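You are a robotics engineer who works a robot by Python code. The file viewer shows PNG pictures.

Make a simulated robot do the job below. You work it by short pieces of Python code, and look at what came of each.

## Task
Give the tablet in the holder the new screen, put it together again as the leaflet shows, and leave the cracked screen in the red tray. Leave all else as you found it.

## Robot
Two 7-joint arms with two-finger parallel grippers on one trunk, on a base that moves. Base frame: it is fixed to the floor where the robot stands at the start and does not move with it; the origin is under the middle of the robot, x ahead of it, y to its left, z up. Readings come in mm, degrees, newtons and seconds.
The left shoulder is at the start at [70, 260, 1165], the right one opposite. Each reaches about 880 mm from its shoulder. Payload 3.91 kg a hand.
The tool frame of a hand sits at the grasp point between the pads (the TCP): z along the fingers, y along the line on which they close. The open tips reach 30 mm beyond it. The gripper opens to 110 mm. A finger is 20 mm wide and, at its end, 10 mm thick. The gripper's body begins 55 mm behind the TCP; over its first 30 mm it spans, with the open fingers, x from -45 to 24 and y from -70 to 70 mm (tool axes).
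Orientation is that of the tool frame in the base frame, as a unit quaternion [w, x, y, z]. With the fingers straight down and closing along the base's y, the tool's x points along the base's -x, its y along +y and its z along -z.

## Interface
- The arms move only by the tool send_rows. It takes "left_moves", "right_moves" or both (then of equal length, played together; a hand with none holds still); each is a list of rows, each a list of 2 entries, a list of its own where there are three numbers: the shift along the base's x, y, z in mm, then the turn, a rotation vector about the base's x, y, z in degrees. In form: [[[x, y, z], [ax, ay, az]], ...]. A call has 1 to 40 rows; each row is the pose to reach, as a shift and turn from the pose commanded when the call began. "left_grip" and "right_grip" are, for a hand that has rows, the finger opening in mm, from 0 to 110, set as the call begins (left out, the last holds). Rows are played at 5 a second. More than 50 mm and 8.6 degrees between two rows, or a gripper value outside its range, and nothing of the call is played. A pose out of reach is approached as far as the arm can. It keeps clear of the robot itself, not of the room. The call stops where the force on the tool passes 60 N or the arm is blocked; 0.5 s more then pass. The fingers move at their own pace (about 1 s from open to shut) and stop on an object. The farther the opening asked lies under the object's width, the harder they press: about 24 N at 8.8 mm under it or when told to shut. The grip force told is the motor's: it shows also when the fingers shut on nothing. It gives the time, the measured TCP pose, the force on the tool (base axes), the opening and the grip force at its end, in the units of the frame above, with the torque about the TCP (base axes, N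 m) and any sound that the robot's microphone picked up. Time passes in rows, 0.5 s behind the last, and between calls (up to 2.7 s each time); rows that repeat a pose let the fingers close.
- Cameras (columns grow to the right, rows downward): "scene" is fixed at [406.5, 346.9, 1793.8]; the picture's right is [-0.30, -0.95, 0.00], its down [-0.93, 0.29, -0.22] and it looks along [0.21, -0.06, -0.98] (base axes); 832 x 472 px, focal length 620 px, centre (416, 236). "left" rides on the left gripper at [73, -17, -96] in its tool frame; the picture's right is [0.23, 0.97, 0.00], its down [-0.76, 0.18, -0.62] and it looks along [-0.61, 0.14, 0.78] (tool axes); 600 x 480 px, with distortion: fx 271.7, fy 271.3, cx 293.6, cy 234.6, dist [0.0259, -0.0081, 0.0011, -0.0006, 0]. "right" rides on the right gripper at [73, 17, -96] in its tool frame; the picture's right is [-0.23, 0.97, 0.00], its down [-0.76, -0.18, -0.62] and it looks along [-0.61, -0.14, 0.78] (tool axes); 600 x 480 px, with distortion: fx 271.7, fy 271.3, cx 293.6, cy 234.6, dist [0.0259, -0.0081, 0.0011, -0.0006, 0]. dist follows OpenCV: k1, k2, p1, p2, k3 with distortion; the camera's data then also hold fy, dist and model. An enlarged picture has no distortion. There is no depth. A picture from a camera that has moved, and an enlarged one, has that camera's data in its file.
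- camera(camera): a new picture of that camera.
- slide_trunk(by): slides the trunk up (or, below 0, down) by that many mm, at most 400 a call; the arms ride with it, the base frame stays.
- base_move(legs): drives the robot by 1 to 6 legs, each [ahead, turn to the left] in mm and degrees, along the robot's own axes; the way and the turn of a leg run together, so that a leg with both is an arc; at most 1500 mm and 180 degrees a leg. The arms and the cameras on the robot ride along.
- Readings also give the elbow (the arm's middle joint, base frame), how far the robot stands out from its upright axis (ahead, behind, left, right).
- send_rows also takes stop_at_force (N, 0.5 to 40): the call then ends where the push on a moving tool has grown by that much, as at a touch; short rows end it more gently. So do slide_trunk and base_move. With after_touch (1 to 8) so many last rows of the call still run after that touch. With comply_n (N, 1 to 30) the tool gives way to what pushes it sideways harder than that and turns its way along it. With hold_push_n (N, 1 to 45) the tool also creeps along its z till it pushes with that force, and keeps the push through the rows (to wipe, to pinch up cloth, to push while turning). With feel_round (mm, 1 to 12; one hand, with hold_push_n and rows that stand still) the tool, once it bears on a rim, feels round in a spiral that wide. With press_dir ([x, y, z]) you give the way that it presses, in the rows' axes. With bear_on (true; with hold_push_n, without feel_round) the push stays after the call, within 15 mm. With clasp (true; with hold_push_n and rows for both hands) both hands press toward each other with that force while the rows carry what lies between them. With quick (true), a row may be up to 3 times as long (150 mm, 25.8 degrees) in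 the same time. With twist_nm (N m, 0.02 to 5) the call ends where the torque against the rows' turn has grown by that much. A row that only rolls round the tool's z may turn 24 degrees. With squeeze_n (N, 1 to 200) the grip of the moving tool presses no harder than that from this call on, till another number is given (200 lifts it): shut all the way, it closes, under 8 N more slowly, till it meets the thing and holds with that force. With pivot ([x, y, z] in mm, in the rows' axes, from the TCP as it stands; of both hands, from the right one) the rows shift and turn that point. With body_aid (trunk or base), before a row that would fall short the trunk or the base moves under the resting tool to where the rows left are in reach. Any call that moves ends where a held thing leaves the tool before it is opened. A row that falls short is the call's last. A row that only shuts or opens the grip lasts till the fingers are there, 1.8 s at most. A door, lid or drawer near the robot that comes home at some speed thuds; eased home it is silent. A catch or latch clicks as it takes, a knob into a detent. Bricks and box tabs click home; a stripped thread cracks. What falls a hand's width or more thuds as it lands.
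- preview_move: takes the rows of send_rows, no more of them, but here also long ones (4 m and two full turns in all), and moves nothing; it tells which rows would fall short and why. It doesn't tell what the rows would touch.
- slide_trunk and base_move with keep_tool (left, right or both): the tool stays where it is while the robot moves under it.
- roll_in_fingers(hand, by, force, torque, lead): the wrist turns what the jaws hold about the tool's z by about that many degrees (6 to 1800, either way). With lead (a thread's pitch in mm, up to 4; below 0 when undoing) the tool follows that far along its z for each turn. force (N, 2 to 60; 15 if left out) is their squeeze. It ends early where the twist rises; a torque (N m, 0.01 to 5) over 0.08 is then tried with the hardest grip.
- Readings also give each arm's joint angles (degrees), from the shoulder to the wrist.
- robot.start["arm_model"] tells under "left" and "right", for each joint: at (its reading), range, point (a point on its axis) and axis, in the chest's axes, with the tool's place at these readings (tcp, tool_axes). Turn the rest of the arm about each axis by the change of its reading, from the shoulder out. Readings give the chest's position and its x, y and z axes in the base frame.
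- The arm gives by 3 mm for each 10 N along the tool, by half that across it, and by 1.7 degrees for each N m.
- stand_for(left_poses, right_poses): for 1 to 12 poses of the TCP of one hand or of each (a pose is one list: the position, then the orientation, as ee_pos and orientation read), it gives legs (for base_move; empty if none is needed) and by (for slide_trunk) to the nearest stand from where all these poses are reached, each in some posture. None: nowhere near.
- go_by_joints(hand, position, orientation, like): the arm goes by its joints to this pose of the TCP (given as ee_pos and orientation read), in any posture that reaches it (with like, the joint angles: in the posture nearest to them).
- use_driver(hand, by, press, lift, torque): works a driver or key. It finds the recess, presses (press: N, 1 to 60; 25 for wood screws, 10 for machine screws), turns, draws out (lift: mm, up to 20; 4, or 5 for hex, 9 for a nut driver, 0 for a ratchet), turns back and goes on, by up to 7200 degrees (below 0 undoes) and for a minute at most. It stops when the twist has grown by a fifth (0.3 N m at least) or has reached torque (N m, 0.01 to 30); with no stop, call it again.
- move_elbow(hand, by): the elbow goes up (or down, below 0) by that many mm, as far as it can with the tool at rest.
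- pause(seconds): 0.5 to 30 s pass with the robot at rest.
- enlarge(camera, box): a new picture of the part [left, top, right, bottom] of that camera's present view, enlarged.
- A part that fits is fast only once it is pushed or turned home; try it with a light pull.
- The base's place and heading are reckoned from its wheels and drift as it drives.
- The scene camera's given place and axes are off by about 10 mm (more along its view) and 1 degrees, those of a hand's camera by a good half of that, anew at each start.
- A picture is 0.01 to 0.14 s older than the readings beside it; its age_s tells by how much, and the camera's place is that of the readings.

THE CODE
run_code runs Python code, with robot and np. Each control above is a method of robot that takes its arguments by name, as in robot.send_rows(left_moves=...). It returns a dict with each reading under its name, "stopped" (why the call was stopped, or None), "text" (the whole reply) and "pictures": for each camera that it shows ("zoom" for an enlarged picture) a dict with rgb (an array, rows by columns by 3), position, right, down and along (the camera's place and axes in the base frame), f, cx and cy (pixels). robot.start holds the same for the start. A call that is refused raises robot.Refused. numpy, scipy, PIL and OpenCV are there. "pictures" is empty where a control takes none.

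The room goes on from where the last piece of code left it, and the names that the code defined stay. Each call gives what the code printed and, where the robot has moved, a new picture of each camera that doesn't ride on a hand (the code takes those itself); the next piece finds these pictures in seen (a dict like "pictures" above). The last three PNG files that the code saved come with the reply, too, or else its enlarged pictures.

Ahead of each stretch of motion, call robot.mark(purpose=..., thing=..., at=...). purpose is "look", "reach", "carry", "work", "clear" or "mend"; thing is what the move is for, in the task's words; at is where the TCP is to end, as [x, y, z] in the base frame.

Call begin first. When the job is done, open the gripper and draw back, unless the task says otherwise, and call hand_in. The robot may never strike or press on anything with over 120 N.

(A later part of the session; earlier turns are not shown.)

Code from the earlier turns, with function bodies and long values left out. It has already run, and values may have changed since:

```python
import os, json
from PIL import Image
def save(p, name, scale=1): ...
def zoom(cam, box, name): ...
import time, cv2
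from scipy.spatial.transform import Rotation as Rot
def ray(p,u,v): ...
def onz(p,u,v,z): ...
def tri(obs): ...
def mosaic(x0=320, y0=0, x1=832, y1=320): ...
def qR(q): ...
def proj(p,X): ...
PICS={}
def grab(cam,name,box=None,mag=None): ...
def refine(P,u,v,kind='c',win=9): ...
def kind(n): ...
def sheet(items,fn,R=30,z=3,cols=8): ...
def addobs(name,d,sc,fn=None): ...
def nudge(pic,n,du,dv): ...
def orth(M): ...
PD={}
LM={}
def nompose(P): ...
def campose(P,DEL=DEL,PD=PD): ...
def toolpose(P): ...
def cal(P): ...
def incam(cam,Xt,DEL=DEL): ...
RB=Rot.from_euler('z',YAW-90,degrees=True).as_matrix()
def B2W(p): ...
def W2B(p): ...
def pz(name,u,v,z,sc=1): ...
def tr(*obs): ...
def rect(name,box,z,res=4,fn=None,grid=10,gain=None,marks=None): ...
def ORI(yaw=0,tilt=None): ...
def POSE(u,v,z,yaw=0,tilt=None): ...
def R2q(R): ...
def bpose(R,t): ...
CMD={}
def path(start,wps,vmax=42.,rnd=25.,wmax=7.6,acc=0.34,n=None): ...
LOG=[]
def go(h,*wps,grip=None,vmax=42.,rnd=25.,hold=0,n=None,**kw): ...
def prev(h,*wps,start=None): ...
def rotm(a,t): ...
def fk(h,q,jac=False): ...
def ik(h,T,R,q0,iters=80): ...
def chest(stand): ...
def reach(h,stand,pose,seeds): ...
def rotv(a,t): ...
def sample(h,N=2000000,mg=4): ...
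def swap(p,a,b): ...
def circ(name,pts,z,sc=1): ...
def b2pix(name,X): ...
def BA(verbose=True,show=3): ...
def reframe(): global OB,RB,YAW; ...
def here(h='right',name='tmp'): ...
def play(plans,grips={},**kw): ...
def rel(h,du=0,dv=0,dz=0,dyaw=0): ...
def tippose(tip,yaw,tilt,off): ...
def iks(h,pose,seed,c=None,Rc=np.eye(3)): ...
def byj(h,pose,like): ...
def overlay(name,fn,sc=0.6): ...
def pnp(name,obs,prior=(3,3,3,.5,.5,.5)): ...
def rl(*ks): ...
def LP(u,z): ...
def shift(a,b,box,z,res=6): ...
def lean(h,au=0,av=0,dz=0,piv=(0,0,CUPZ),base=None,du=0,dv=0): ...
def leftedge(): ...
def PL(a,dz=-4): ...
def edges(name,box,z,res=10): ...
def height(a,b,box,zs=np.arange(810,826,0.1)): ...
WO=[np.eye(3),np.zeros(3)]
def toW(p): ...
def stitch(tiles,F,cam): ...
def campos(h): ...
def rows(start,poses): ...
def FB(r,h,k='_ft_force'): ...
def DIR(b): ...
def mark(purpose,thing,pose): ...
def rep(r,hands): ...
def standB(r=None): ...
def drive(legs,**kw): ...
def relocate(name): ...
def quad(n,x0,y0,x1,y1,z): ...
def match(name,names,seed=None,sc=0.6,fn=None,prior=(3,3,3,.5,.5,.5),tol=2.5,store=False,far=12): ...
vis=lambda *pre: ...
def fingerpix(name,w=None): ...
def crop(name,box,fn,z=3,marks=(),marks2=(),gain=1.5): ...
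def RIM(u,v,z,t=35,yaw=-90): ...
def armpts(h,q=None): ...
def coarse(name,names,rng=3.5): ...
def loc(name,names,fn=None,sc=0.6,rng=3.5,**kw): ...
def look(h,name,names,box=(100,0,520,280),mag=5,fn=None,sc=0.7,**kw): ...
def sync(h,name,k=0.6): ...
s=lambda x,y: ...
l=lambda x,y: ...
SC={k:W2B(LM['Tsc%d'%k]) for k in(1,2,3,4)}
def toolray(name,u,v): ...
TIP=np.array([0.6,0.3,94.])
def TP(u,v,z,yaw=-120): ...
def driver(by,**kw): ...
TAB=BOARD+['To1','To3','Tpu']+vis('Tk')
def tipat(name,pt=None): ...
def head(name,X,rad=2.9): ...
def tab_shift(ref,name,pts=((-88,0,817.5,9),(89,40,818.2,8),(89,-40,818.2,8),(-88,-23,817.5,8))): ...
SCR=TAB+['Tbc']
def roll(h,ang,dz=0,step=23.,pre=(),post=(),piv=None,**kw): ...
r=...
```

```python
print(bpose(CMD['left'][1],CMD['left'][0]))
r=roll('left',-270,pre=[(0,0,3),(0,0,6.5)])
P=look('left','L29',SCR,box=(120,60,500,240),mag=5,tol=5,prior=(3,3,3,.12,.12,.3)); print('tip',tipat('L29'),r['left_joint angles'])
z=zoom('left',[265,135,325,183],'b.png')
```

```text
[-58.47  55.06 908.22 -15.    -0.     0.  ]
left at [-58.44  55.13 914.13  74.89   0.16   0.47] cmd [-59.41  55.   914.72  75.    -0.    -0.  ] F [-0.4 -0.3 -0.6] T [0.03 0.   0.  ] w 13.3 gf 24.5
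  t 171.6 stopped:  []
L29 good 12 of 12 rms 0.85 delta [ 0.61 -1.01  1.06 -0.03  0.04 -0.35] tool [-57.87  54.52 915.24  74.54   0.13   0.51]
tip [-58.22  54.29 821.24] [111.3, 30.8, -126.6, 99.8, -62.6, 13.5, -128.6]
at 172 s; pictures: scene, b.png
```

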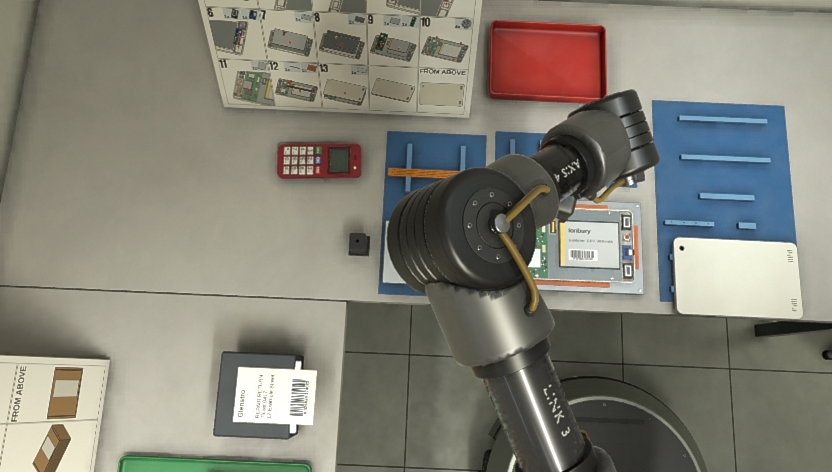

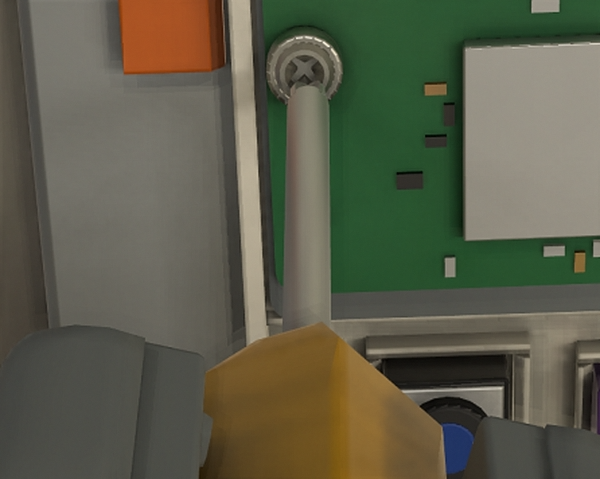

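```python
r=roll('left',270,dz=0.35,pre=[(0.4,0.3,-2.5),(0.4,0.3,-4.5),(0.4,0.3,-6.3),(0.4,0.3,-6.3)])
P=look('left','L30',SCR,box=(0,0,440,240),mag=5,tol=5,prior=(3,3,3,.12,.12,.3)); print('tip',tipat('L30'),r['left_joint angles'])
z=zoom('left',[265,135,325,183],'a.png')
```

```text
left at [-57.57  55.31 910.95 -15.37   0.35   0.04] cmd [-58.07  55.36 908.77 -15.    -0.     0.  ] F [-1.8 -1.3  5.4] T [-0.04  0.19 -0.03] w 13.3 gf 23.6
  t 175.5 stopped:  []
L30 good 13 of 13 rms 1.0 delta [ 0.25 -0.01  0.93 -0.03  0.1  -0.43] tool [-56.92  55.22 911.83 -15.8    0.32   0.13]
tip [-57.59  55.24 817.83] [104.8, 33.7, -115.2, 98.3, -71.5, 9.4, 138.2]
at 175 s; pictures: scene, a.png
```

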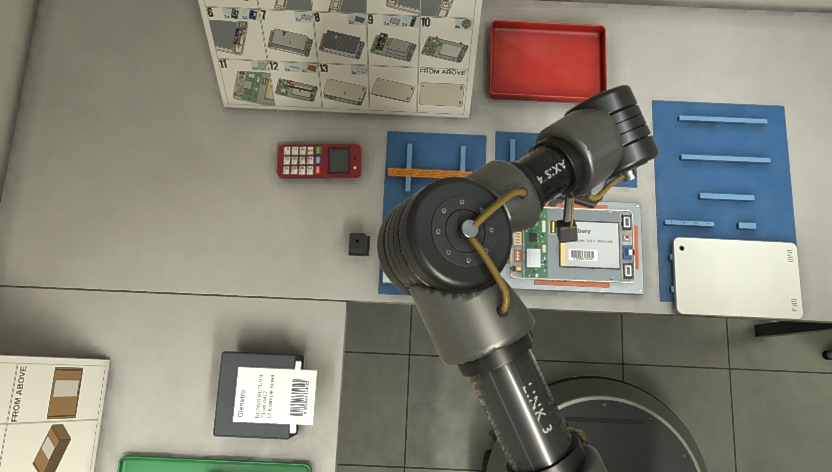

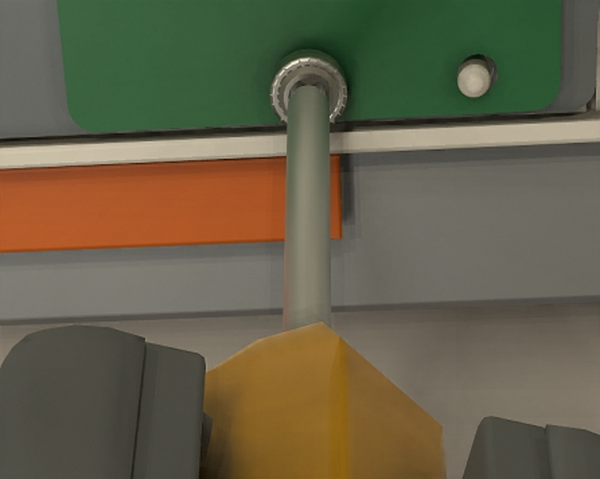

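```python
def seq(h,segs,piv=None,step=23.5,**kw):
    # segs: ('s',(du,dv,dz)) one row shifted by that much; ('r',angle,dz) a roll about the tip
    R0=WO[0].T@RB; piv=TIP if piv is None else np.array(piv,float); off=RB.T@CMD[h][1]@np.array([piv[0],piv[1],0.]); off[2]=0
    sh=lambda a: off-Rot.from_euler('z',a,degrees=True).as_matrix()@off
    def prof(N): j=np.arange(1,N+1); return np.minimum(1,np.minimum(j,N+1-j)*0.5)
    pos=np.zeros(3);ang=0.;L=[]
    for s_ in segs:
        if s_[0]=='s': pos=pos+s_[1]; L.append((pos,ang))
        else:
            k=1; st_=s_[3] if len(s_)>3 else step
            while prof(k).sum()*st_<abs(s_[1]): k+=1
            for f in np.cumsum(prof(k))/prof(k).sum(): L.append((pos+[0,0,s_[2]*f],ang+s_[1]*f))
            pos,ang=L[-1]
    rr=[[(R0@(p+sh(a))).round(3).tolist(),[0,0,round(float(a),3)]] for p,a in L]
    r=robot.send_rows(**{h+'_moves':rr},**kw); LOG.append((rr,kw,{k:v for k,v in r.items() if k!='pictures'}))
    if r['stopped']: R,t=campos(h); CMD[h]=(t,R)
    else: CMD[h]=(CMD[h][0]+RB@(pos+sh(ang)),Rot.from_euler('z',ang,degrees=True).as_matrix()@CMD[h][1])
    rep(r,[h]); return r
S_=lambda u=0,v=0,z=0:('s',np.array([u,v,z],float))
def cycle(sg=1,lift=5.8,rise=0.28,first=False,d=(0,0)):
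    s=[S_(z=lift/2),S_(z=lift/2)] if first else []
    s+=[('r',-270*sg,0),S_(d[0],d[1],-lift*.4),S_(z=-lift*.35),S_(z=-lift*.25),('r',270*sg,rise*sg),S_(z=lift*.5),S_(z=lift*.5)]
    return seq('left',s)
def headz(name,X,z0):
    # height of a screw head known to stand over X, from one picture
    P=PICS[name]; C=cal(P); best=None
    g=cv2.GaussianBlur(P['rgb'].astype(np.float32).mean(-1),(0,0),0.8); a=np.linspace(0,2*np.pi,72,endpoint=False); out=[]
    for z in np.arange(z0-1,z0+9,0.1):
        def ring(rad):
            uv=b2pix(name,np.c_[X[0]+rad*np.cos(a),X[1]+rad*np.sin(a),np.full(72,z)]).astype(np.float32); return cv2.remap(g,uv[None,:,0],uv[None,:,1],cv2.INTER_LINEAR)[0]
        out.append((np.mean(np.abs(ring(2.6)-ring(2.95))),z))
    return round(max(out)[1],2)
def snap(tag):
    z=robot.enlarge(camera='left',box=[255,130,335,194])['pictures']['zoom']['rgb'][:300,120:480].copy(); cv2.putText(z,tag,(5,20),0,0.6,(255,255,0),1); return z
ims=[]
for k in range(3):
    r=cycle(first=(k==0))
    P=look('left','Lk',SCR,box=(0,0,440,240),mag=5,tol=5,prior=(3,3,3,.12,.12,.3)); hz=headz('Lk',SC[1],817.5); print('tip',tipat('Lk'),'head z',hz)
    ims.append(snap(str(k+3)))
    if hz>tipat('Lk')[2]: break
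Image.fromarray(np.hstack(ims)).save('a.png')
```

```text
left at [-55.88  55.42 915.52 -15.55   0.64   0.19] cmd [-58.07  55.36 914.85 -15.    -0.     0.  ] F [ 0.6  0.2 -0.8] T [-0.01 -0.03  0.01] w 13.3 gf 24.4
  t 182.4 stopped:  []
Lk good 13 of 13 rms 0.99 delta [-0.45 -0.8  -0.38 -0.03  0.    0.01] tool [-56.34  54.57 915.1  -15.54   0.61   0.19]
tip [-57.11  55.07 821.11] head z 819.6
left at [-56.57  54.24 916.04 -15.35   0.42   0.11] cmd [-58.07  55.36 915.13 -15.    -0.     0.  ] F [ 0.4 -0.7  0.4] T [-0.02  0.06 -0.01] w 13.3 gf 24.3
  t 189.1 stopped:  []
Lk good 13 of 13 rms 1.02 delta [ 0.13  0.44 -0.46 -0.03  0.02 -0.09] tool [-56.35  54.63 915.54 -15.44   0.39   0.13]
tip [-57.01  54.77 821.54] head z 819.9
left at [-55.87  56.15 916.01 -15.5    0.62  -0.01] cmd [-58.07  55.36 915.41 -15.    -0.     0.  ] F [-0.4 -0.  -0.5] T [-0.    0.03 -0.02] w 13.3 gf 24.3
  t 195.6 stopped:  []
Lk good 13 of 13 rms 0.91 delta [-0.73 -1.17  0.23 -0.03  0.02 -0.12] tool [-56.48  54.92 916.2  -15.62   0.59   0.01]
tip [-56.94  55.38 822.2 ] head z 821.1
at 196 s; pictures: scene, a.png
```

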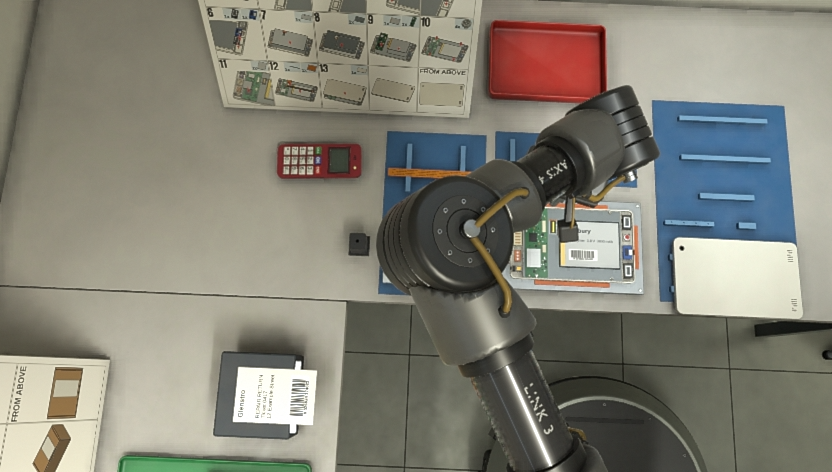

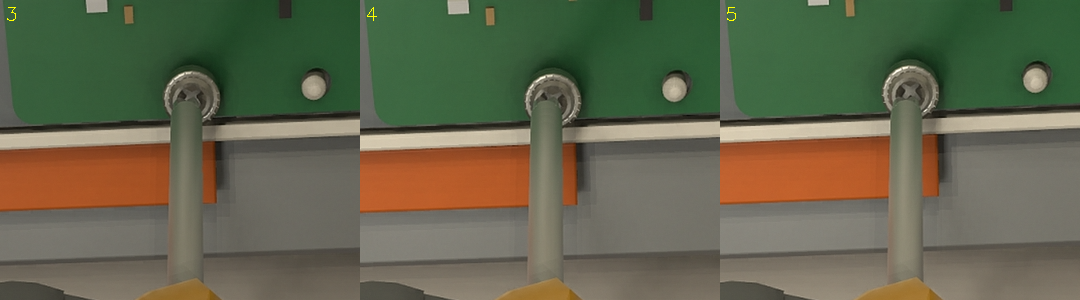

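```python
ims=[]
for k in range(3):
    r=cycle()
    P=look('left','Lk',SCR,box=(0,0,440,240),mag=5,tol=5,prior=(3,3,3,.12,.12,.3)); hz=headz('Lk',SC[1],817.5); print('tip',tipat('Lk'),'head z',hz)
    ims.append(snap(str(k+6)))
    if hz>tipat('Lk')[2]-0.2 or 'heard' in r['text']: break
Image.fromarray(np.hstack(ims)).save('a.png')
```

```text
left at [-55.89  54.96 916.66 -15.5    0.51   0.08] cmd [-58.07  55.36 915.69 -15.    -0.     0.  ] F [ 0.4  0.4 -0.4] T [-0.04 -0.04  0.03] w 13.3 gf 24.2
  t 202.3 stopped:  []
Lk good 13 of 13 rms 0.91 delta [-0.06  0.17  0.21 -0.02 -0.01  0.  ] tool [-55.93  55.09 916.84 -15.5    0.49   0.07]
tip [-56.5   55.39 822.84] head z 819.8
left at [-56.47  55.73 916.55 -15.41   0.65  -0.  ] cmd [-58.07  55.36 915.97 -15.    -0.     0.  ] F [-0.4 -0.4 -0.2] T [-0.04 -0.01 -0.03] w 13.3 gf 23.9
  t 208.9 stopped:  []
Lk good 13 of 13 rms 0.9 delta [-0.28 -0.88  0.38 -0.03  0.03 -0.02] tool [-56.77  54.8  916.89 -15.43   0.62   0.03]
tip [-57.27  55.32 822.89] head z 820.0
left at [-58.3   56.11 916.03 -15.56   0.41   0.03] cmd [-58.07  55.36 916.25 -15.    -0.     0.  ] F [-0.2  0.   0.7] T [ 0.02 -0.   -0.01] w 13.3 gf 24.0
  t 215.7 stopped:  []
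Lk good 13 of 13 rms 0.89 delta [ 0.77 -0.36  0.86 -0.03 -0.01 -0.01] tool [-57.52  55.71 916.86 -15.56   0.38   0.02]
tip [-58.    55.84 822.86] head z 821.2
at 216 s; pictures: scene, a.png
```

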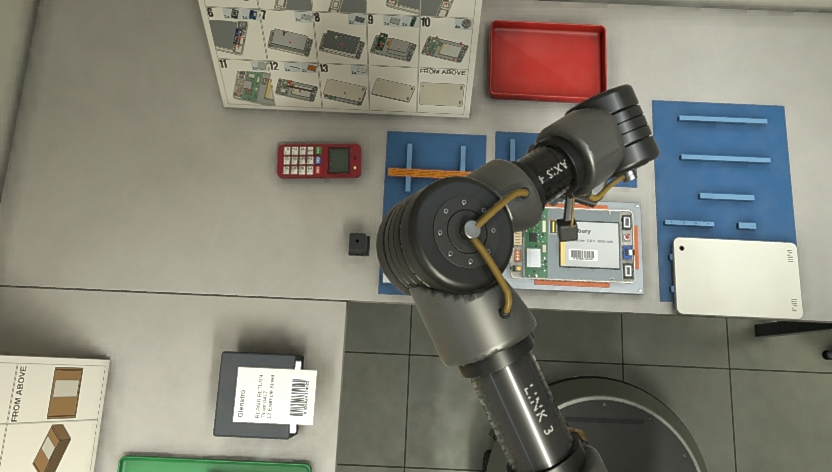

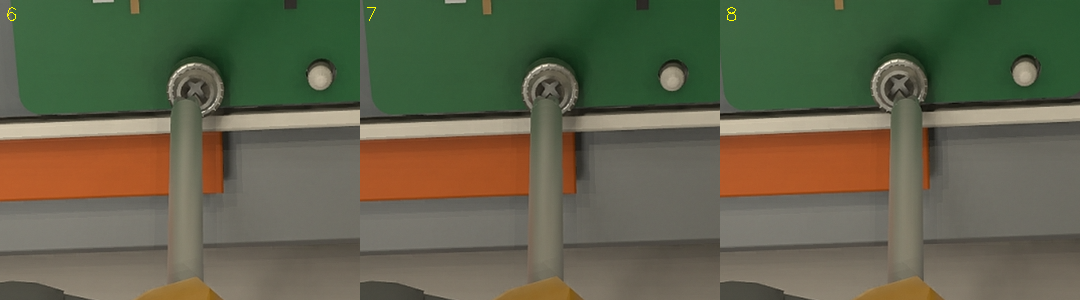

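```python
ims=[]
for n in('L22','L28','L30','Lk'):
    if n=='L22': PD.pop('L22'); loc('L22',SCR,tol=5,prior=(3,3,3,.12,.12,.3))
    im=rect(n,(-72,48,-52,60),817.7,30,gain=1.5); 
    cv2.drawMarker(im,(int((SC[1][0]+72)*30),int((60-SC[1][1])*30)),(255,0,0),cv2.MARKER_CROSS,200,1); ims.append(im)
Image.fromarray(np.vstack([np.hstack(ims[:2]),np.hstack(ims[2:])])).save('a.png')
```

```text
L22 good 13 of 13 rms 0.99 delta [ 0.87  0.54  0.71 -0.02  0.01 -0.36] tool [-57.84  54.62 915.57 -15.31   0.71  -0.48]
at 216 s; pictures: a.png
```

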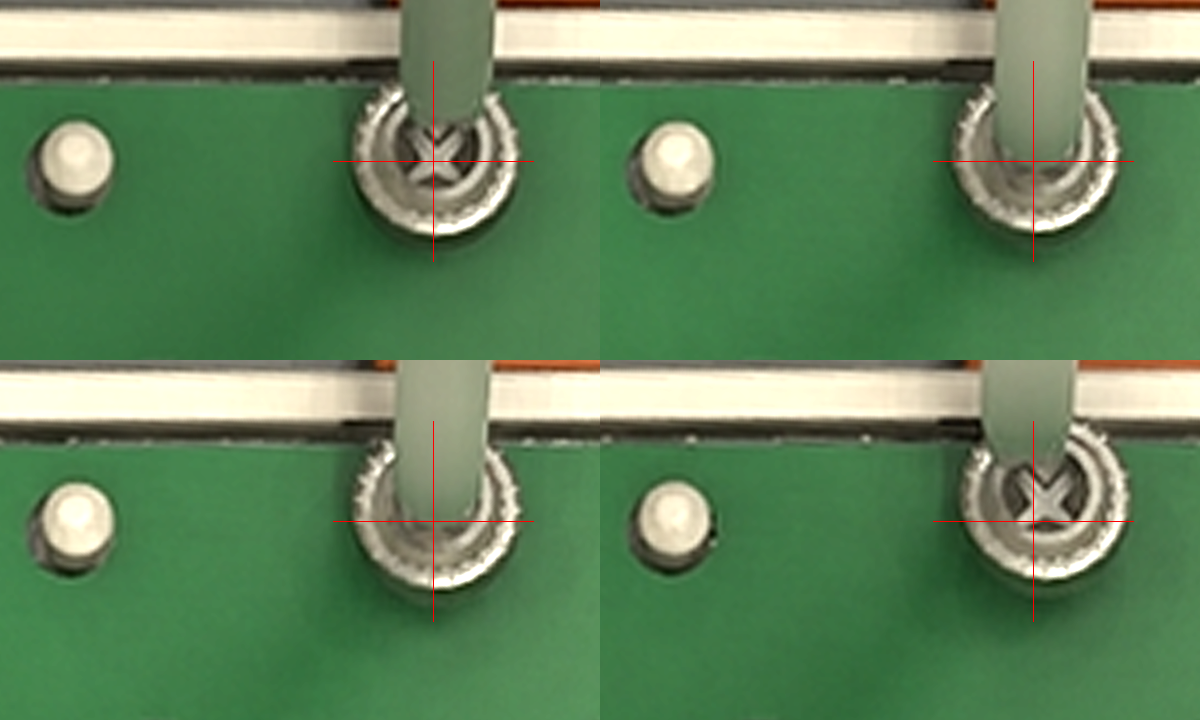

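```python
import glob
fs=sorted(glob.glob('*zoom.png'),key=os.path.getmtime); print(len(fs),fs[-3:])
im=Image.open(fs[-1]); print(im.size,{k:str(v)[:300] for k,v in im.info.items()})
sel=[]
for f in fs[-90:]:
    im=Image.open(f); s=str(im.info)
    if '20' in s:
        import re
        m=re.search(r'"f": ?([0-9.]+)',s)
        if m and float(m.group(1))>1900: sel.append(f)
print(sel)
tiles=[np.array(Image.open(f).convert('RGB'))[40:150,260:470] for f in sel[-6:]]
Image.fromarray(np.vstack([np.hstack(tiles[:2]),np.hstack(tiles[2:4]),np.hstack(tiles[4:6])])).resize((420*3,330*3),Image.BICUBIC).save('a.png')
```

```text
0 []
Traceback (most recent call last):
  File "code101", line 4, in <module>
    im=Image.open(fs[-1]); print(im.size,{k:str(v)[:300] for k,v in im.info.items()})
                  ~~^^^^
IndexError: list index out of range
at 216 s; pictures: none, as the robot has not moved
```

```python
def headfit(name,X,rad=2.72):
    P=PICS[name]; C=W2B(cal(P)['position']); w=np.array(X[:2])-C[:2]; slope=np.linalg.norm(w)/(C[2]-X[2]); w/=np.linalg.norm(w); n=np.array([-w[1],w[0]])
    g=cv2.GaussianBlur(P['rgb'][...,0].astype(np.float32),(0,0),0.7); a=np.radians(np.linspace(-115,115,47)); dirs=-np.outer(np.cos(a),w)+np.outer(np.sin(a),n); best=(-1e9,)
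    A,Bn=np.meshgrid(np.arange(-0.8,3.0,0.03),np.arange(-1,1.01,0.05)); cs=np.array(X[:2])+A.reshape(-1,1)*w+Bn.reshape(-1,1)*n
    def ring(rr):
        pts=(cs[:,None]+rr*dirs[None]).reshape(-1,2); uv=b2pix(name,np.c_[pts,np.full(len(pts),X[2])]).astype(np.float32).reshape(len(cs),-1,2)
        return cv2.remap(g,uv[...,0],uv[...,1],cv2.INTER_LINEAR)
    s=(ring(rad-0.2)-ring(rad+0.2)).mean(1); i=s.argmax()
    return round(A.ravel()[i]/slope,2),round(Bn.ravel()[i],2),round(float(s[i]),1)
for n in('L22','L28','L30','Lk'): print(n,headfit(n,SC[1]))
r=cycle()
P=look('left','Lk2',SCR,box=(0,0,440,240),mag=5,tol=5,prior=(3,3,3,.12,.12,.3)); print('tip',tipat('Lk2'),headfit('Lk2',SC[1]))
Image.fromarray(np.hstack([rect(n,(-72,48,-52,60),817.7,30,gain=1.5) for n in('Lk','Lk2')])).save('a.png')
```

```text
L22 (np.float64(0.73), np.float64(-0.1), 94.1)
L28 (np.float64(1.03), np.float64(-0.1), 93.5)
L30 (np.float64(1.28), np.float64(-0.1), 96.3)
Lk (np.float64(2.28), np.float64(-0.4), 97.4)
left at [-55.68  55.18 916.35 -15.48   0.43   0.19] cmd [-58.07  55.36 916.53 -15.    -0.     0.  ] F [ 0.3  0.9 -0.6] T [0.04 0.01 0.  ] w 13.3 gf 24.6
  t 222.2 stopped:  []
Lk2 good 13 of 13 rms 0.93 delta [-0.76  0.62  1.1  -0.02 -0.02  0.06] tool [-56.48  55.77 917.43 -15.43   0.41   0.17]
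tip [-57.21  55.94 823.43] (np.float64(1.32), np.float64(-0.25), 94.7)
at 222 s; pictures: scene, a.png
```

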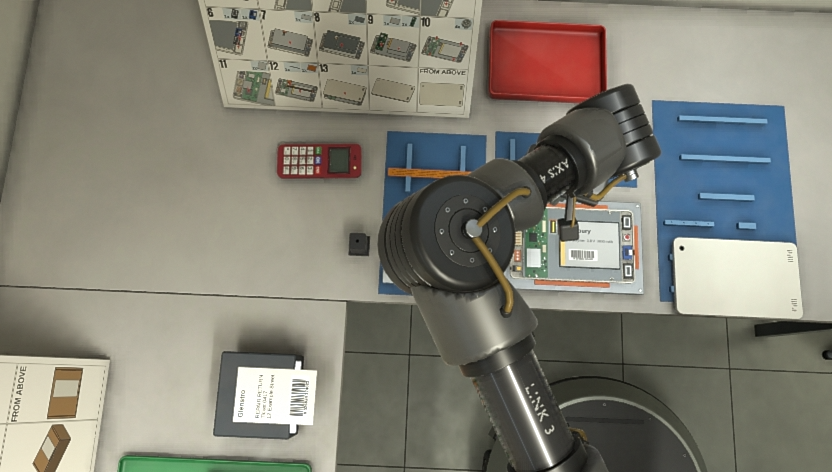

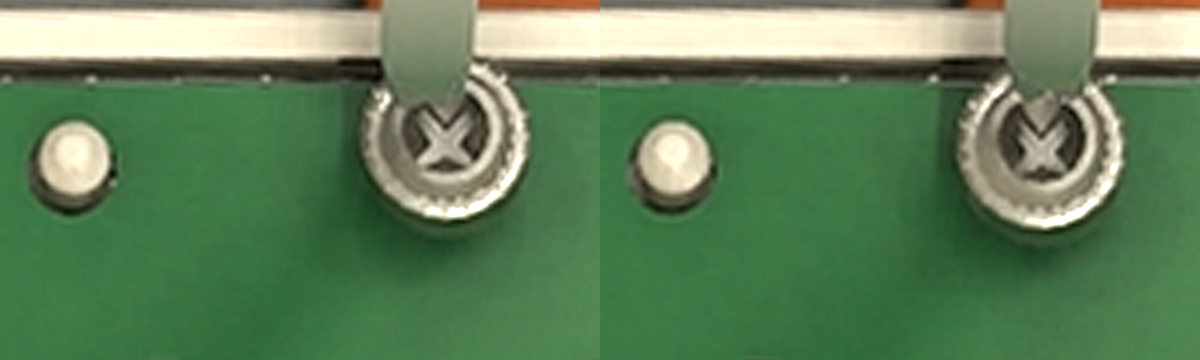

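```python
TIP=np.array([0.95,0.2,94.9])
r=seq('left',[S_(-0.1,-0.8,-1),S_(z=-2),S_(z=-2),S_(z=-1.4),S_()])
P=look('left','Lk',SCR,box=(0,0,440,240),mag=5,tol=5,prior=(3,3,3,.12,.12,.3)); print('tip',tipat('Lk'),headfit('Lk',SC[1])); a=snap('in')
r=seq('left',[S_(z=1)]*4)
P=look('left','Lk',SCR,box=(0,0,440,240),mag=5,tol=5,prior=(3,3,3,.12,.12,.3)); print('tip',tipat('Lk'),headfit('Lk',SC[1])); b=snap('up')
Image.fromarray(np.hstack([a,b])).resize((1440,600),Image.LANCZOS).save('a.png')
```

```text
left at [-56.61  53.91 911.77 -15.45   0.52   0.25] cmd [-58.17  54.56 910.13 -15.    -0.     0.  ] F [-0.2  0.8  4.2] T [ 0.05 -0.02 -0.02] w 13.3 gf 24.2
  t 223.3 stopped:  []
Lk good 13 of 13 rms 0.94 delta [-0.1   0.8   1.05 -0.02 -0.03 -0.02] tool [-56.63  54.66 912.79 -15.47   0.5    0.23]
tip [-57.45  54.63 817.89] (np.float64(1.19), np.float64(-0.2), 87.6)
left at [-56.08  53.36 914.91 -15.45   0.55   0.19] cmd [-58.17  54.56 914.13 -15.    -0.     0.  ] F [-0.3  0.5 -1. ] T [0.09 0.02 0.  ] w 13.3 gf 23.3
  t 224.4 stopped:  []
Lk good 13 of 13 rms 0.92 delta [-0.74  1.27 -0.26 -0.02  0.01 -0.12] tool [-56.69  54.59 914.62 -15.57   0.53   0.2 ]
tip [-57.47  54.6  819.72] (np.float64(2.92), np.float64(-0.2), 93.0)
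at 224 s; pictures: scene, a.png
```

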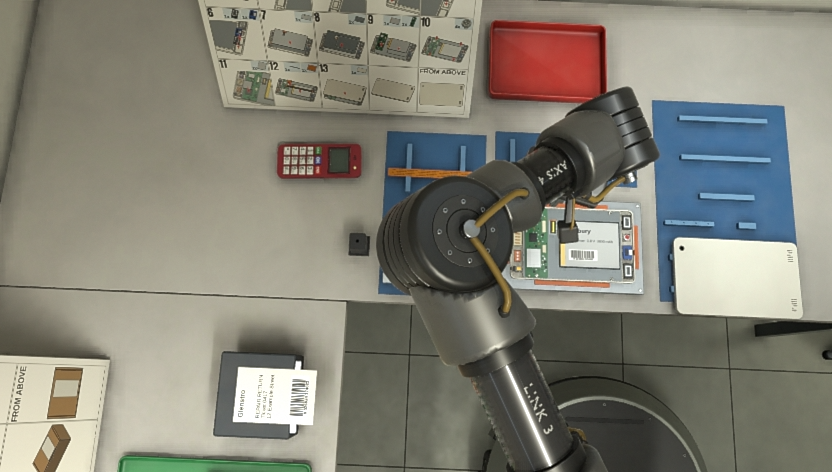

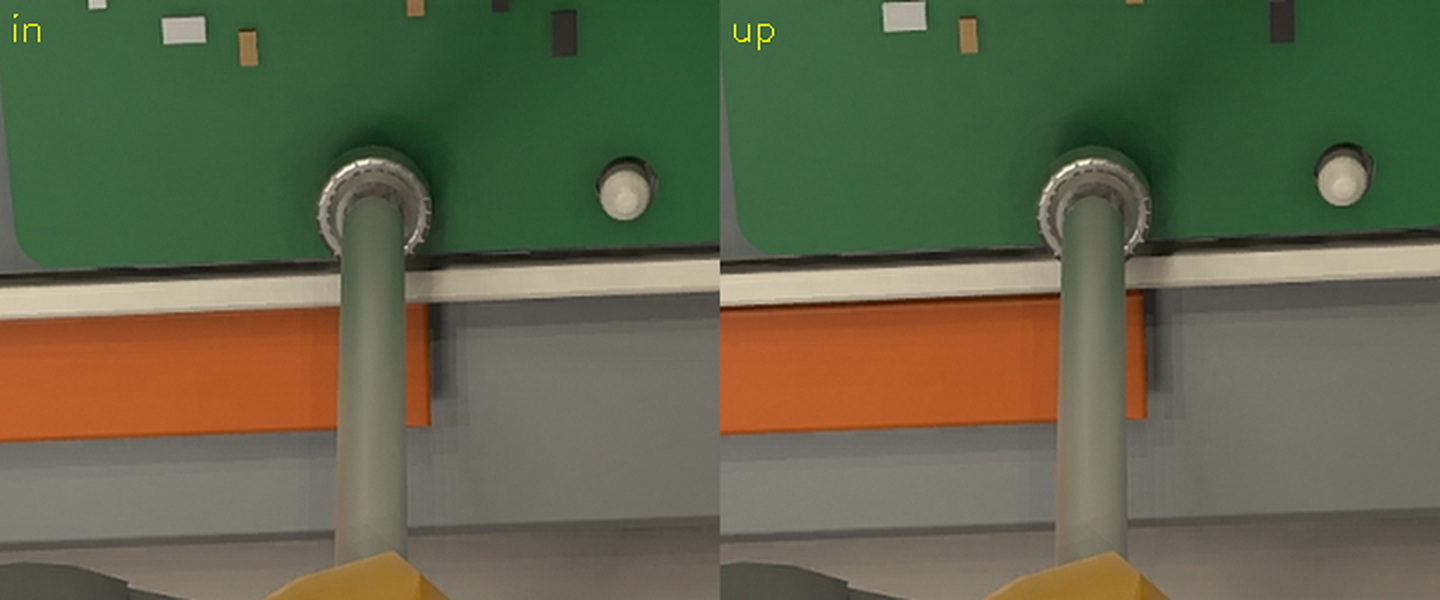

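```python
mark('carry','screw',TP(165,45,813,-15))
r=seq('left',[S_(z=1)]*3+[S_(z=1.5)]*2+[S_(z=2.5)]*2)
a=snap('out'); Image.fromarray(a).resize((720,600),Image.LANCZOS).save('a.png')
HO={k:W2B(LM['s%d'%k]) for k in(1,2,3,4)}; print(HO)
prev('left',TP(50,50,845,-60),TP(165,45,825,-105),TP(165,45,813,-105),TP(225,45,813,-105))
```

```text
left at [-55.49  55.05 925.75 -15.48   0.58   0.15] cmd [-58.17  54.56 925.13 -15.    -0.     0.  ] F [0.3 0.6 0.2] T [ 0.01  0.03 -0.01] w 13.3 gf 23.8
  t 226.0 stopped:  []
{1: array([164.99,  44.98, 810.39]), 2: array([185.01,  44.97, 810.39]), 3: array([205.01,  44.95, 810.4 ]), 4: array([225.02,  44.94, 810.39])}
every row is in reach
at 226 s; pictures: scene, a.png
```

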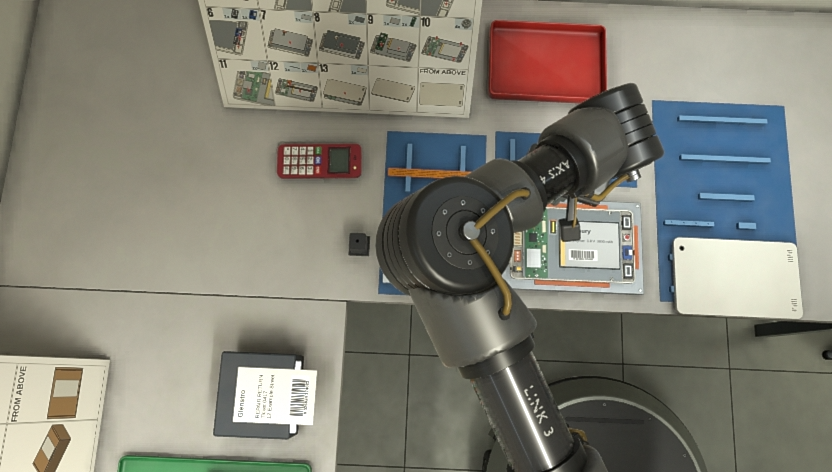

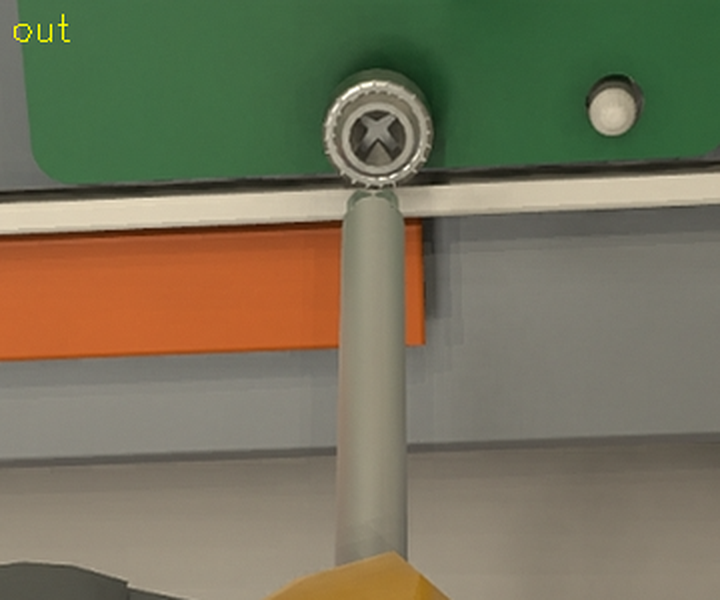

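```python
P=look('left','Lk',SCR,box=(0,0,440,240),mag=6,tol=5,prior=(3,3,3,.12,.12,.3)); print('tip',tipat('Lk'),headfit('Lk',SC[1]))
rect('Lk',(-72,48,-50,64),817.7,50,'a.png',grid=5,gain=1.5,marks=[SC[1]])
z=zoom('scene',[520,190,570,230],'b.png')
```

```text
Lk good 13 of 13 rms 1.13 delta [-1.36 -0.82 -0.59 -0.04  0.01 -0.09] tool [-56.74  54.15 925.1  -15.57   0.53   0.15]
tip [-57.44  54.17 830.2 ] (np.float64(1.83), np.float64(0.0), 106.9)
at 226 s; pictures: a.png, b.png
```

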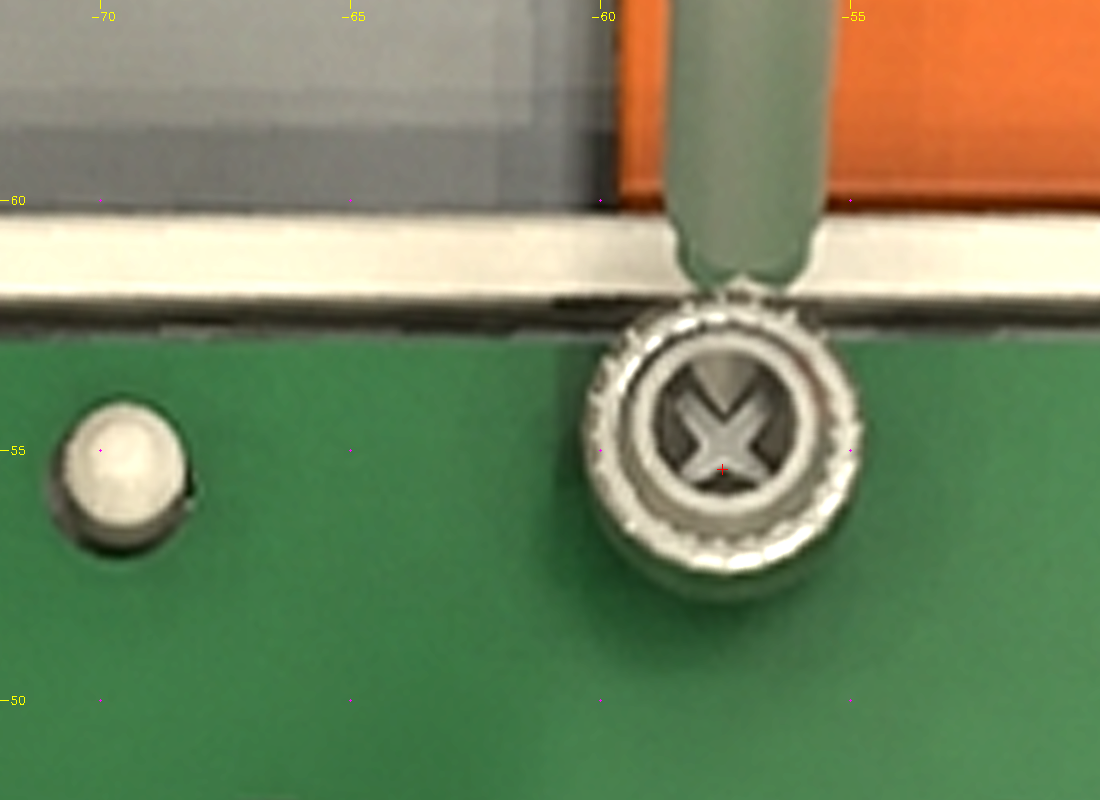

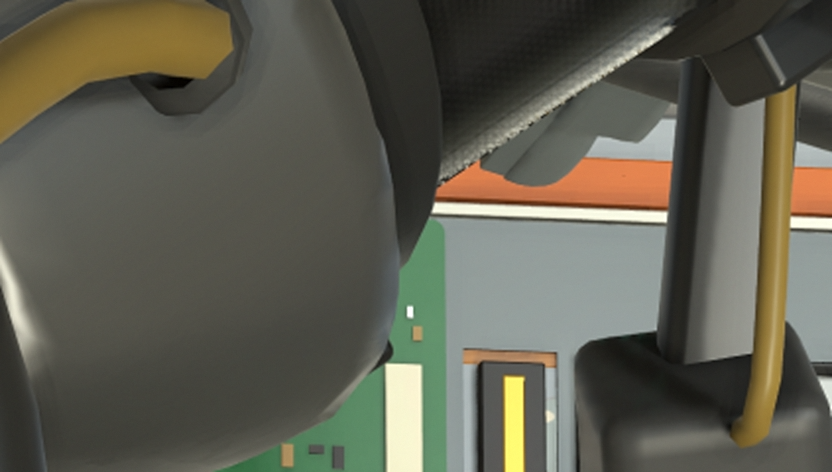

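```python
YW=-15.
def tipto(tgt,yaw,up=6,**kw):
    # carry the bit to a tip position, rolling on the way; never below its present height before the end
    global YW
    cur=W2B(CMD['left'][0]+CMD['left'][1]@TIP); d=np.array(tgt,float)-cur; ang=yaw-YW
    n=max(int(np.ceil(abs(ang)/22))+1,int(np.ceil(np.linalg.norm(d[:2])/28))+2); v=np.minimum(1,np.minimum(np.arange(1,n+1),n+1-np.arange(1,n+1))*0.5); f=np.cumsum(v)/v.sum()
    R0=WO[0].T@RB; off=RB.T@CMD['left'][1]@np.array([TIP[0],TIP[1],0.]); off[2]=0; rr=[]
    zt=max(cur[2],tgt[2]+up)
    for s in f:
        z=(zt-cur[2])*min(1,s*5); pos=np.r_[d[:2]*s,z]+off-Rot.from_euler('z',ang*s,degrees=True).as_matrix()@off
        rr.append([(R0@pos).round(3).tolist(),[0,0,round(float(ang*s),3)]])
    for s in(0.45,0.8,1):
        pos[2]=(zt-cur[2])+(tgt[2]-zt)*s; rr.append([(R0@pos).round(3).tolist(),[0,0,float(ang)]])
    try: r=robot.send_rows(left_moves=rr,**kw)
    except robot.Refused as e: print('refused',e); r=robot.send_rows(left_moves=rr,quick=True,**kw)
    CMD['left']=(CMD['left'][0]+RB@pos,Rot.from_euler('z',ang,degrees=True).as_matrix()@CMD['left'][1]); YW=yaw
    rep(r,['left']); print(r['left_joint angles']); return r
def lookT(name='Lk',box=(0,0,600,280),mag=4,names=None,**kw):
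    P=look('left',name,names or SCR,box=box,mag=mag,tol=4,prior=(3,3,3,.12,.12,.3),**kw); print('tip',tipat(name)); return P
def possync(name='Lk'): CMD['left']=(CMD['left'][0]+RB@(tipat(name)-W2B(CMD['left'][0]+CMD['left'][1]@TIP)),CMD['left'][1])
possync()
mark('reach','screw',TP(SC[2][0],SC[2][1],821,-240))
r=tipto([SC[2][0],SC[2][1],821],-240,up=9)
SCR=TAB+['Tbc','Tba']
P=lookT(fn='a.png',sc=0.6); print(SC[2]); Image.fromarray(snap('')).resize((720,600),Image.LANCZOS).save('b.png')
```

```text
refused row 1 steps farther than a row can; nothing moved
left at [-58.38 -55.45 915.13 119.66  -0.37   0.41] cmd [-58.4 -54.8 915.9 120.   -0.   -0. ] F [-0.3  0.1 -0.5] T [-0.01  0.01  0.02] w 13.3 gf 23.8
  t 229.3 stopped:  []
[113.5, 38.6, -123.6, 125.8, -65.2, 4.6, -67.4]
Lk good 13 of 13 rms 0.94 delta [ 0.06  0.03  0.98  0.    0.   -0.12] tool [-58.43 -55.3  916.11 119.55  -0.37   0.41]
tip [-58.19 -55.62 821.21]
[-57.48 -54.5  817.7 ]
at 229 s; pictures: scene, a.png, b.png
```

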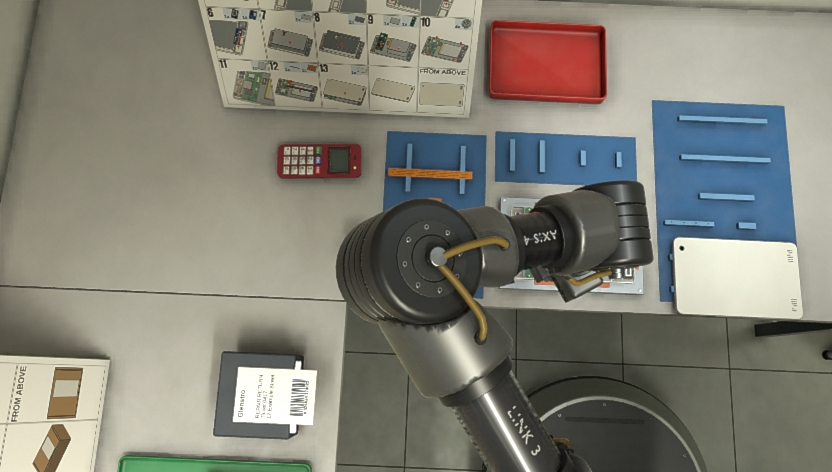

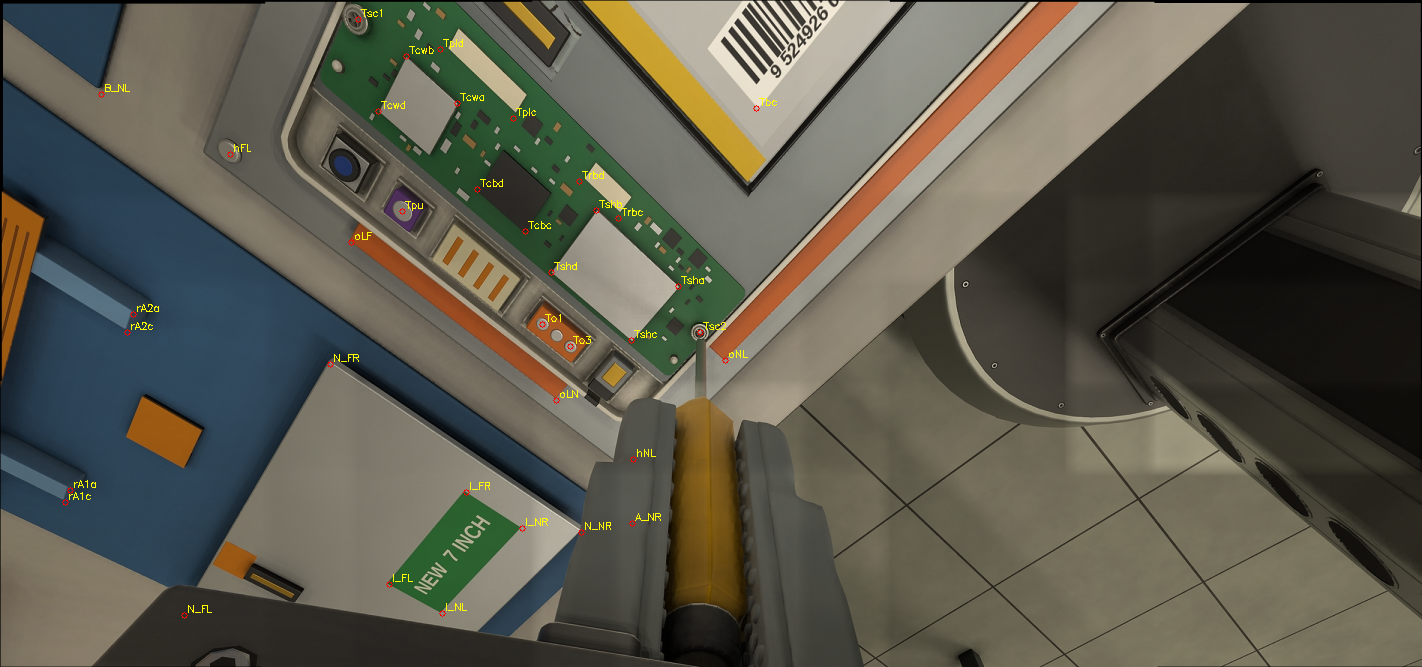

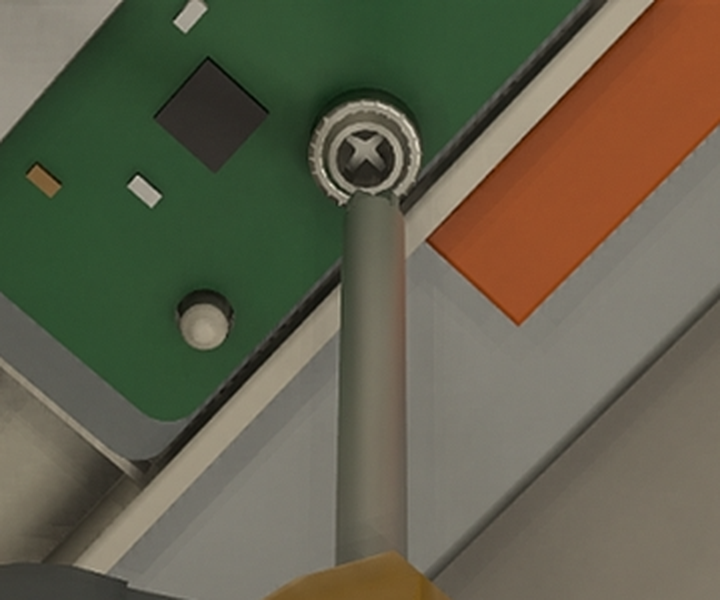

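```python
import inspect
P=lookT(); possync(); t=tipat('Lk'); d=SC[2]-t; print(d)
robot.mark(purpose='work',thing='screw 2 of the board',at=[float(round(x,1)) for x in WO[0].T@(CMD['left'][0]-WO[1])])
a=snap('before')
r=seq('left',[S_(d[0],d[1],-1.0),S_(z=-1.5),S_(z=-2.2),S_(z=-2.0),S_(z=-1.6)])
P=lookT(); b=snap('down')
from PIL import Image
Image.fromarray(np.hstack([a,b])).save('s.png')
```

```text
Lk good 13 of 13 rms 0.94 delta [ 0.06  0.03  0.99  0.    0.   -0.12] tool [-58.43 -55.3  916.11 119.55  -0.37   0.41]
tip [-58.19 -55.62 821.21]
[ 0.71  1.12 -3.51]
left at [-58.84 -53.95 909.61 119.73  -0.33   0.54] cmd [-58.4  -54.8  907.81 120.    -0.    -0.  ] F [-1.3 -1.2  7.3] T [-0.06  0.13 -0.02] w 13.3 gf 24.0
  t 230.5 stopped:  []
Lk good 13 of 13 rms 0.99 delta [ 1.16 -0.63  1.24 -0.01 -0.   -0.15] tool [-57.82 -54.46 910.86 119.58  -0.34   0.54]
tip [-57.79 -54.72 815.96]
at 231 s; pictures: scene, s.png
```

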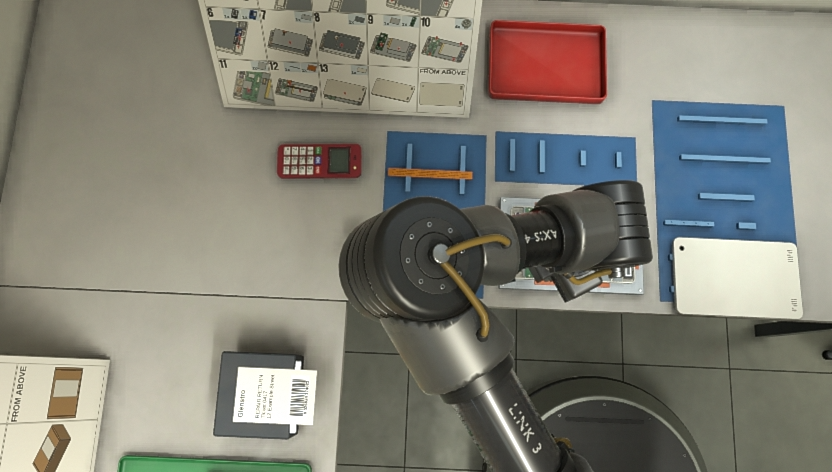

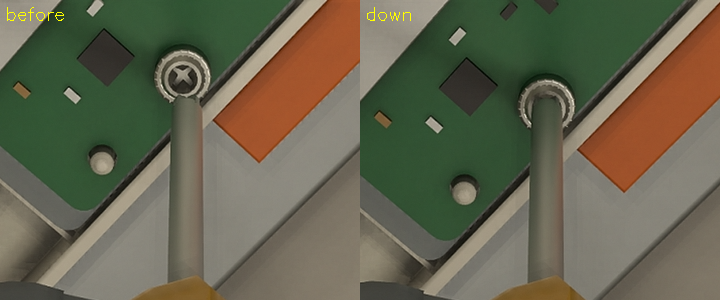

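```python
r=seq('left',[('r',225,0.25),S_(z=2.9),S_(z=2.9)]); YW=-15
P=lookT(); print(headfit('Lk',SC[2])); c=snap('after 225')
Image.fromarray(np.hstack([b,c])).save('s.png'); print(r['left_joint angles'])
```

```text
left at [-57.32 -54.47 913.96 -15.39   0.5   -0.21] cmd [-57.04 -53.64 913.86 -15.    -0.     0.  ] F [-0.2  0.8 -0.9] T [ 0.01  0.   -0.01] w 13.3 gf 23.9
  t 233.5 stopped:  []
Lk good 11 of 20 rms 1.12 delta [ 0.71  1.15  1.   -0.04  0.01 -0.07] tool [-56.54 -53.39 914.91 -15.46   0.46  -0.2 ]
tip [-56.66 -53.5  820.  ]
(np.float64(1.22), np.float64(0.7), 78.8)
[109.3, 40.6, -117.4, 125.7, -69.5, 3.1, 157.0]
at 233 s; pictures: scene, s.png
```

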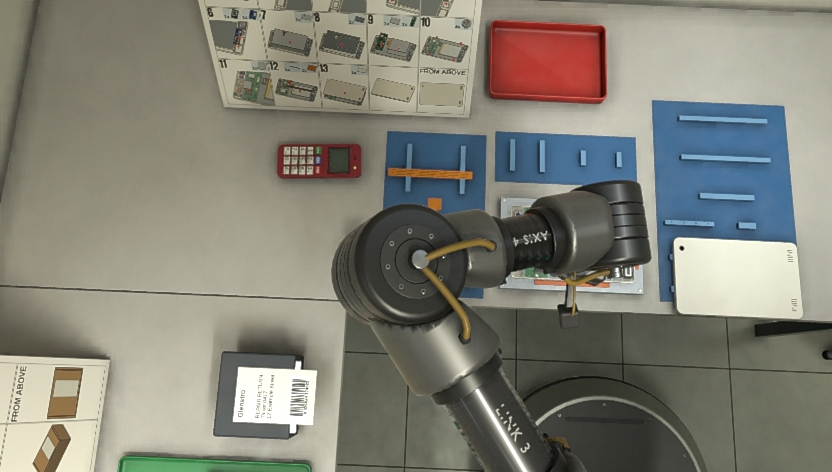

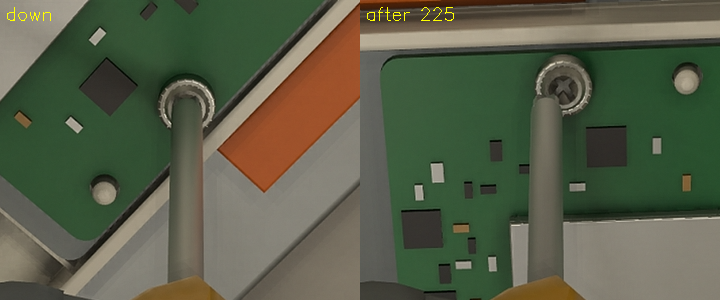

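```python
r=seq('left',[('r',-270,0)]); YW=-285
P=lookT(); print(headfit('Lk',SC[2])); c2=snap('back'); print(SC[2]-tipat('Lk'))
Image.fromarray(np.hstack([c,c2])).save('s.png'); print(r['left_joint angles'])
```

```text
left at [-56.94 -53.01 914.55  74.87  -0.     0.42] cmd [-58.34 -54.06 913.86  75.    -0.    -0.  ] F [ 0.1  0.1 -0.7] T [-0.02 -0.03 -0.01] w 13.3 gf 24.1
  t 236.6 stopped:  []
Lk good 12 of 13 rms 0.96 delta [-0.93 -0.44 -0.45 -0.   -0.02  0.1 ] tool [-57.83 -53.59 914.07  74.98  -0.     0.4 ]
tip [-57.63 -54.03 819.16]
(np.float64(0.5), np.float64(-0.25), 91.1)
[ 0.15 -0.47 -1.46]
[113.3, 38.3, -124.0, 125.6, -64.8, 4.0, -112.3]
at 237 s; pictures: scene, s.png
```

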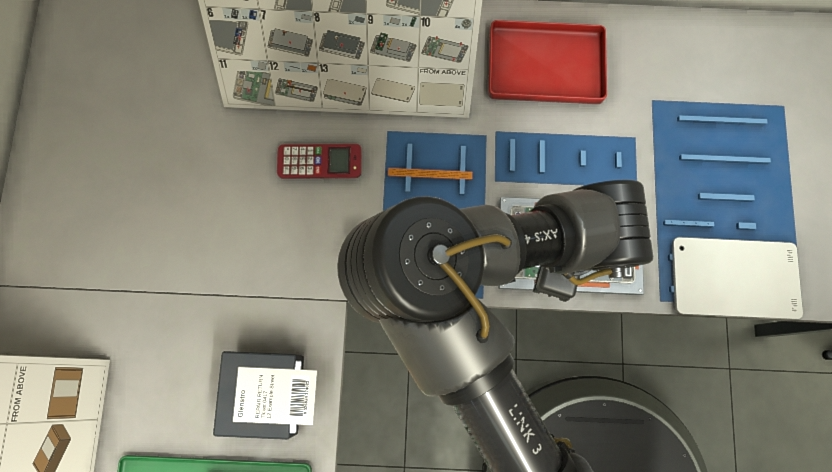

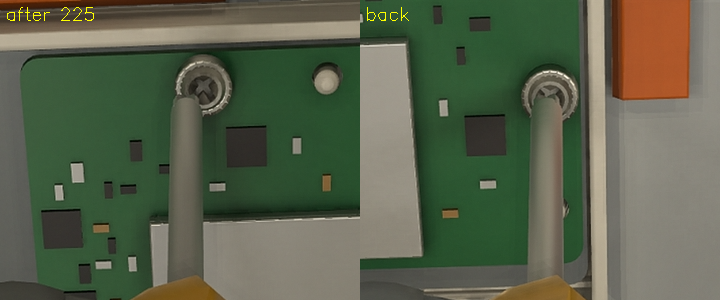

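```python
L=5.8
r=seq('left',[S_(0.1,-0.45,-L*.4),S_(z=-L*.35),S_(z=-L*.25),('r',270,0.28),S_(z=L*.5),S_(z=L*.5)]); YW=-15
P=lookT(); print(headfit('Lk',SC[2])); c3=snap('495')
r=cycle()
P=lookT(); print(headfit('Lk',SC[2])); c4=snap('765')
Image.fromarray(np.hstack([c,c3,c4])).save('s.png')
```

```text
left at [-56.5  -53.42 913.84 -15.37   0.49   0.01] cmd [-56.94 -54.09 914.14 -15.    -0.     0.  ] F [-1.   0.4 -1. ] T [0.05 0.02 0.02] w 13.3 gf 24.0
  t 240.7 stopped:  []
Lk good 15 of 20 rms 1.21 delta [-0.41 -0.34  0.5  -0.02 -0.08 -0.05] tool [-56.71 -53.8  914.32 -15.42   0.47  -0.06]
tip [-57.04 -53.89 819.41]
(np.float64(1.37), np.float64(0.1), 71.2)
left at [-56.47 -52.2  914.58 -15.34   0.44   0.03] cmd [-56.94 -54.09 914.42 -15.    -0.     0.  ] F [ 0.7 -0.1 -0.1] T [ 0.03 -0.02  0.01] w 13.3 gf 23.6
  t 247.5 stopped:  []
Lk good 11 of 19 rms 1.38 delta [ 0.26 -1.24  1.2  -0.04 -0.06 -0.1 ] tool [-55.99 -53.51 915.72 -15.44   0.4   -0.03]
tip [-56.38 -53.71 820.82]
(np.float64(1.79), np.float64(0.3), 74.3)
at 247 s; pictures: scene, s.png
```

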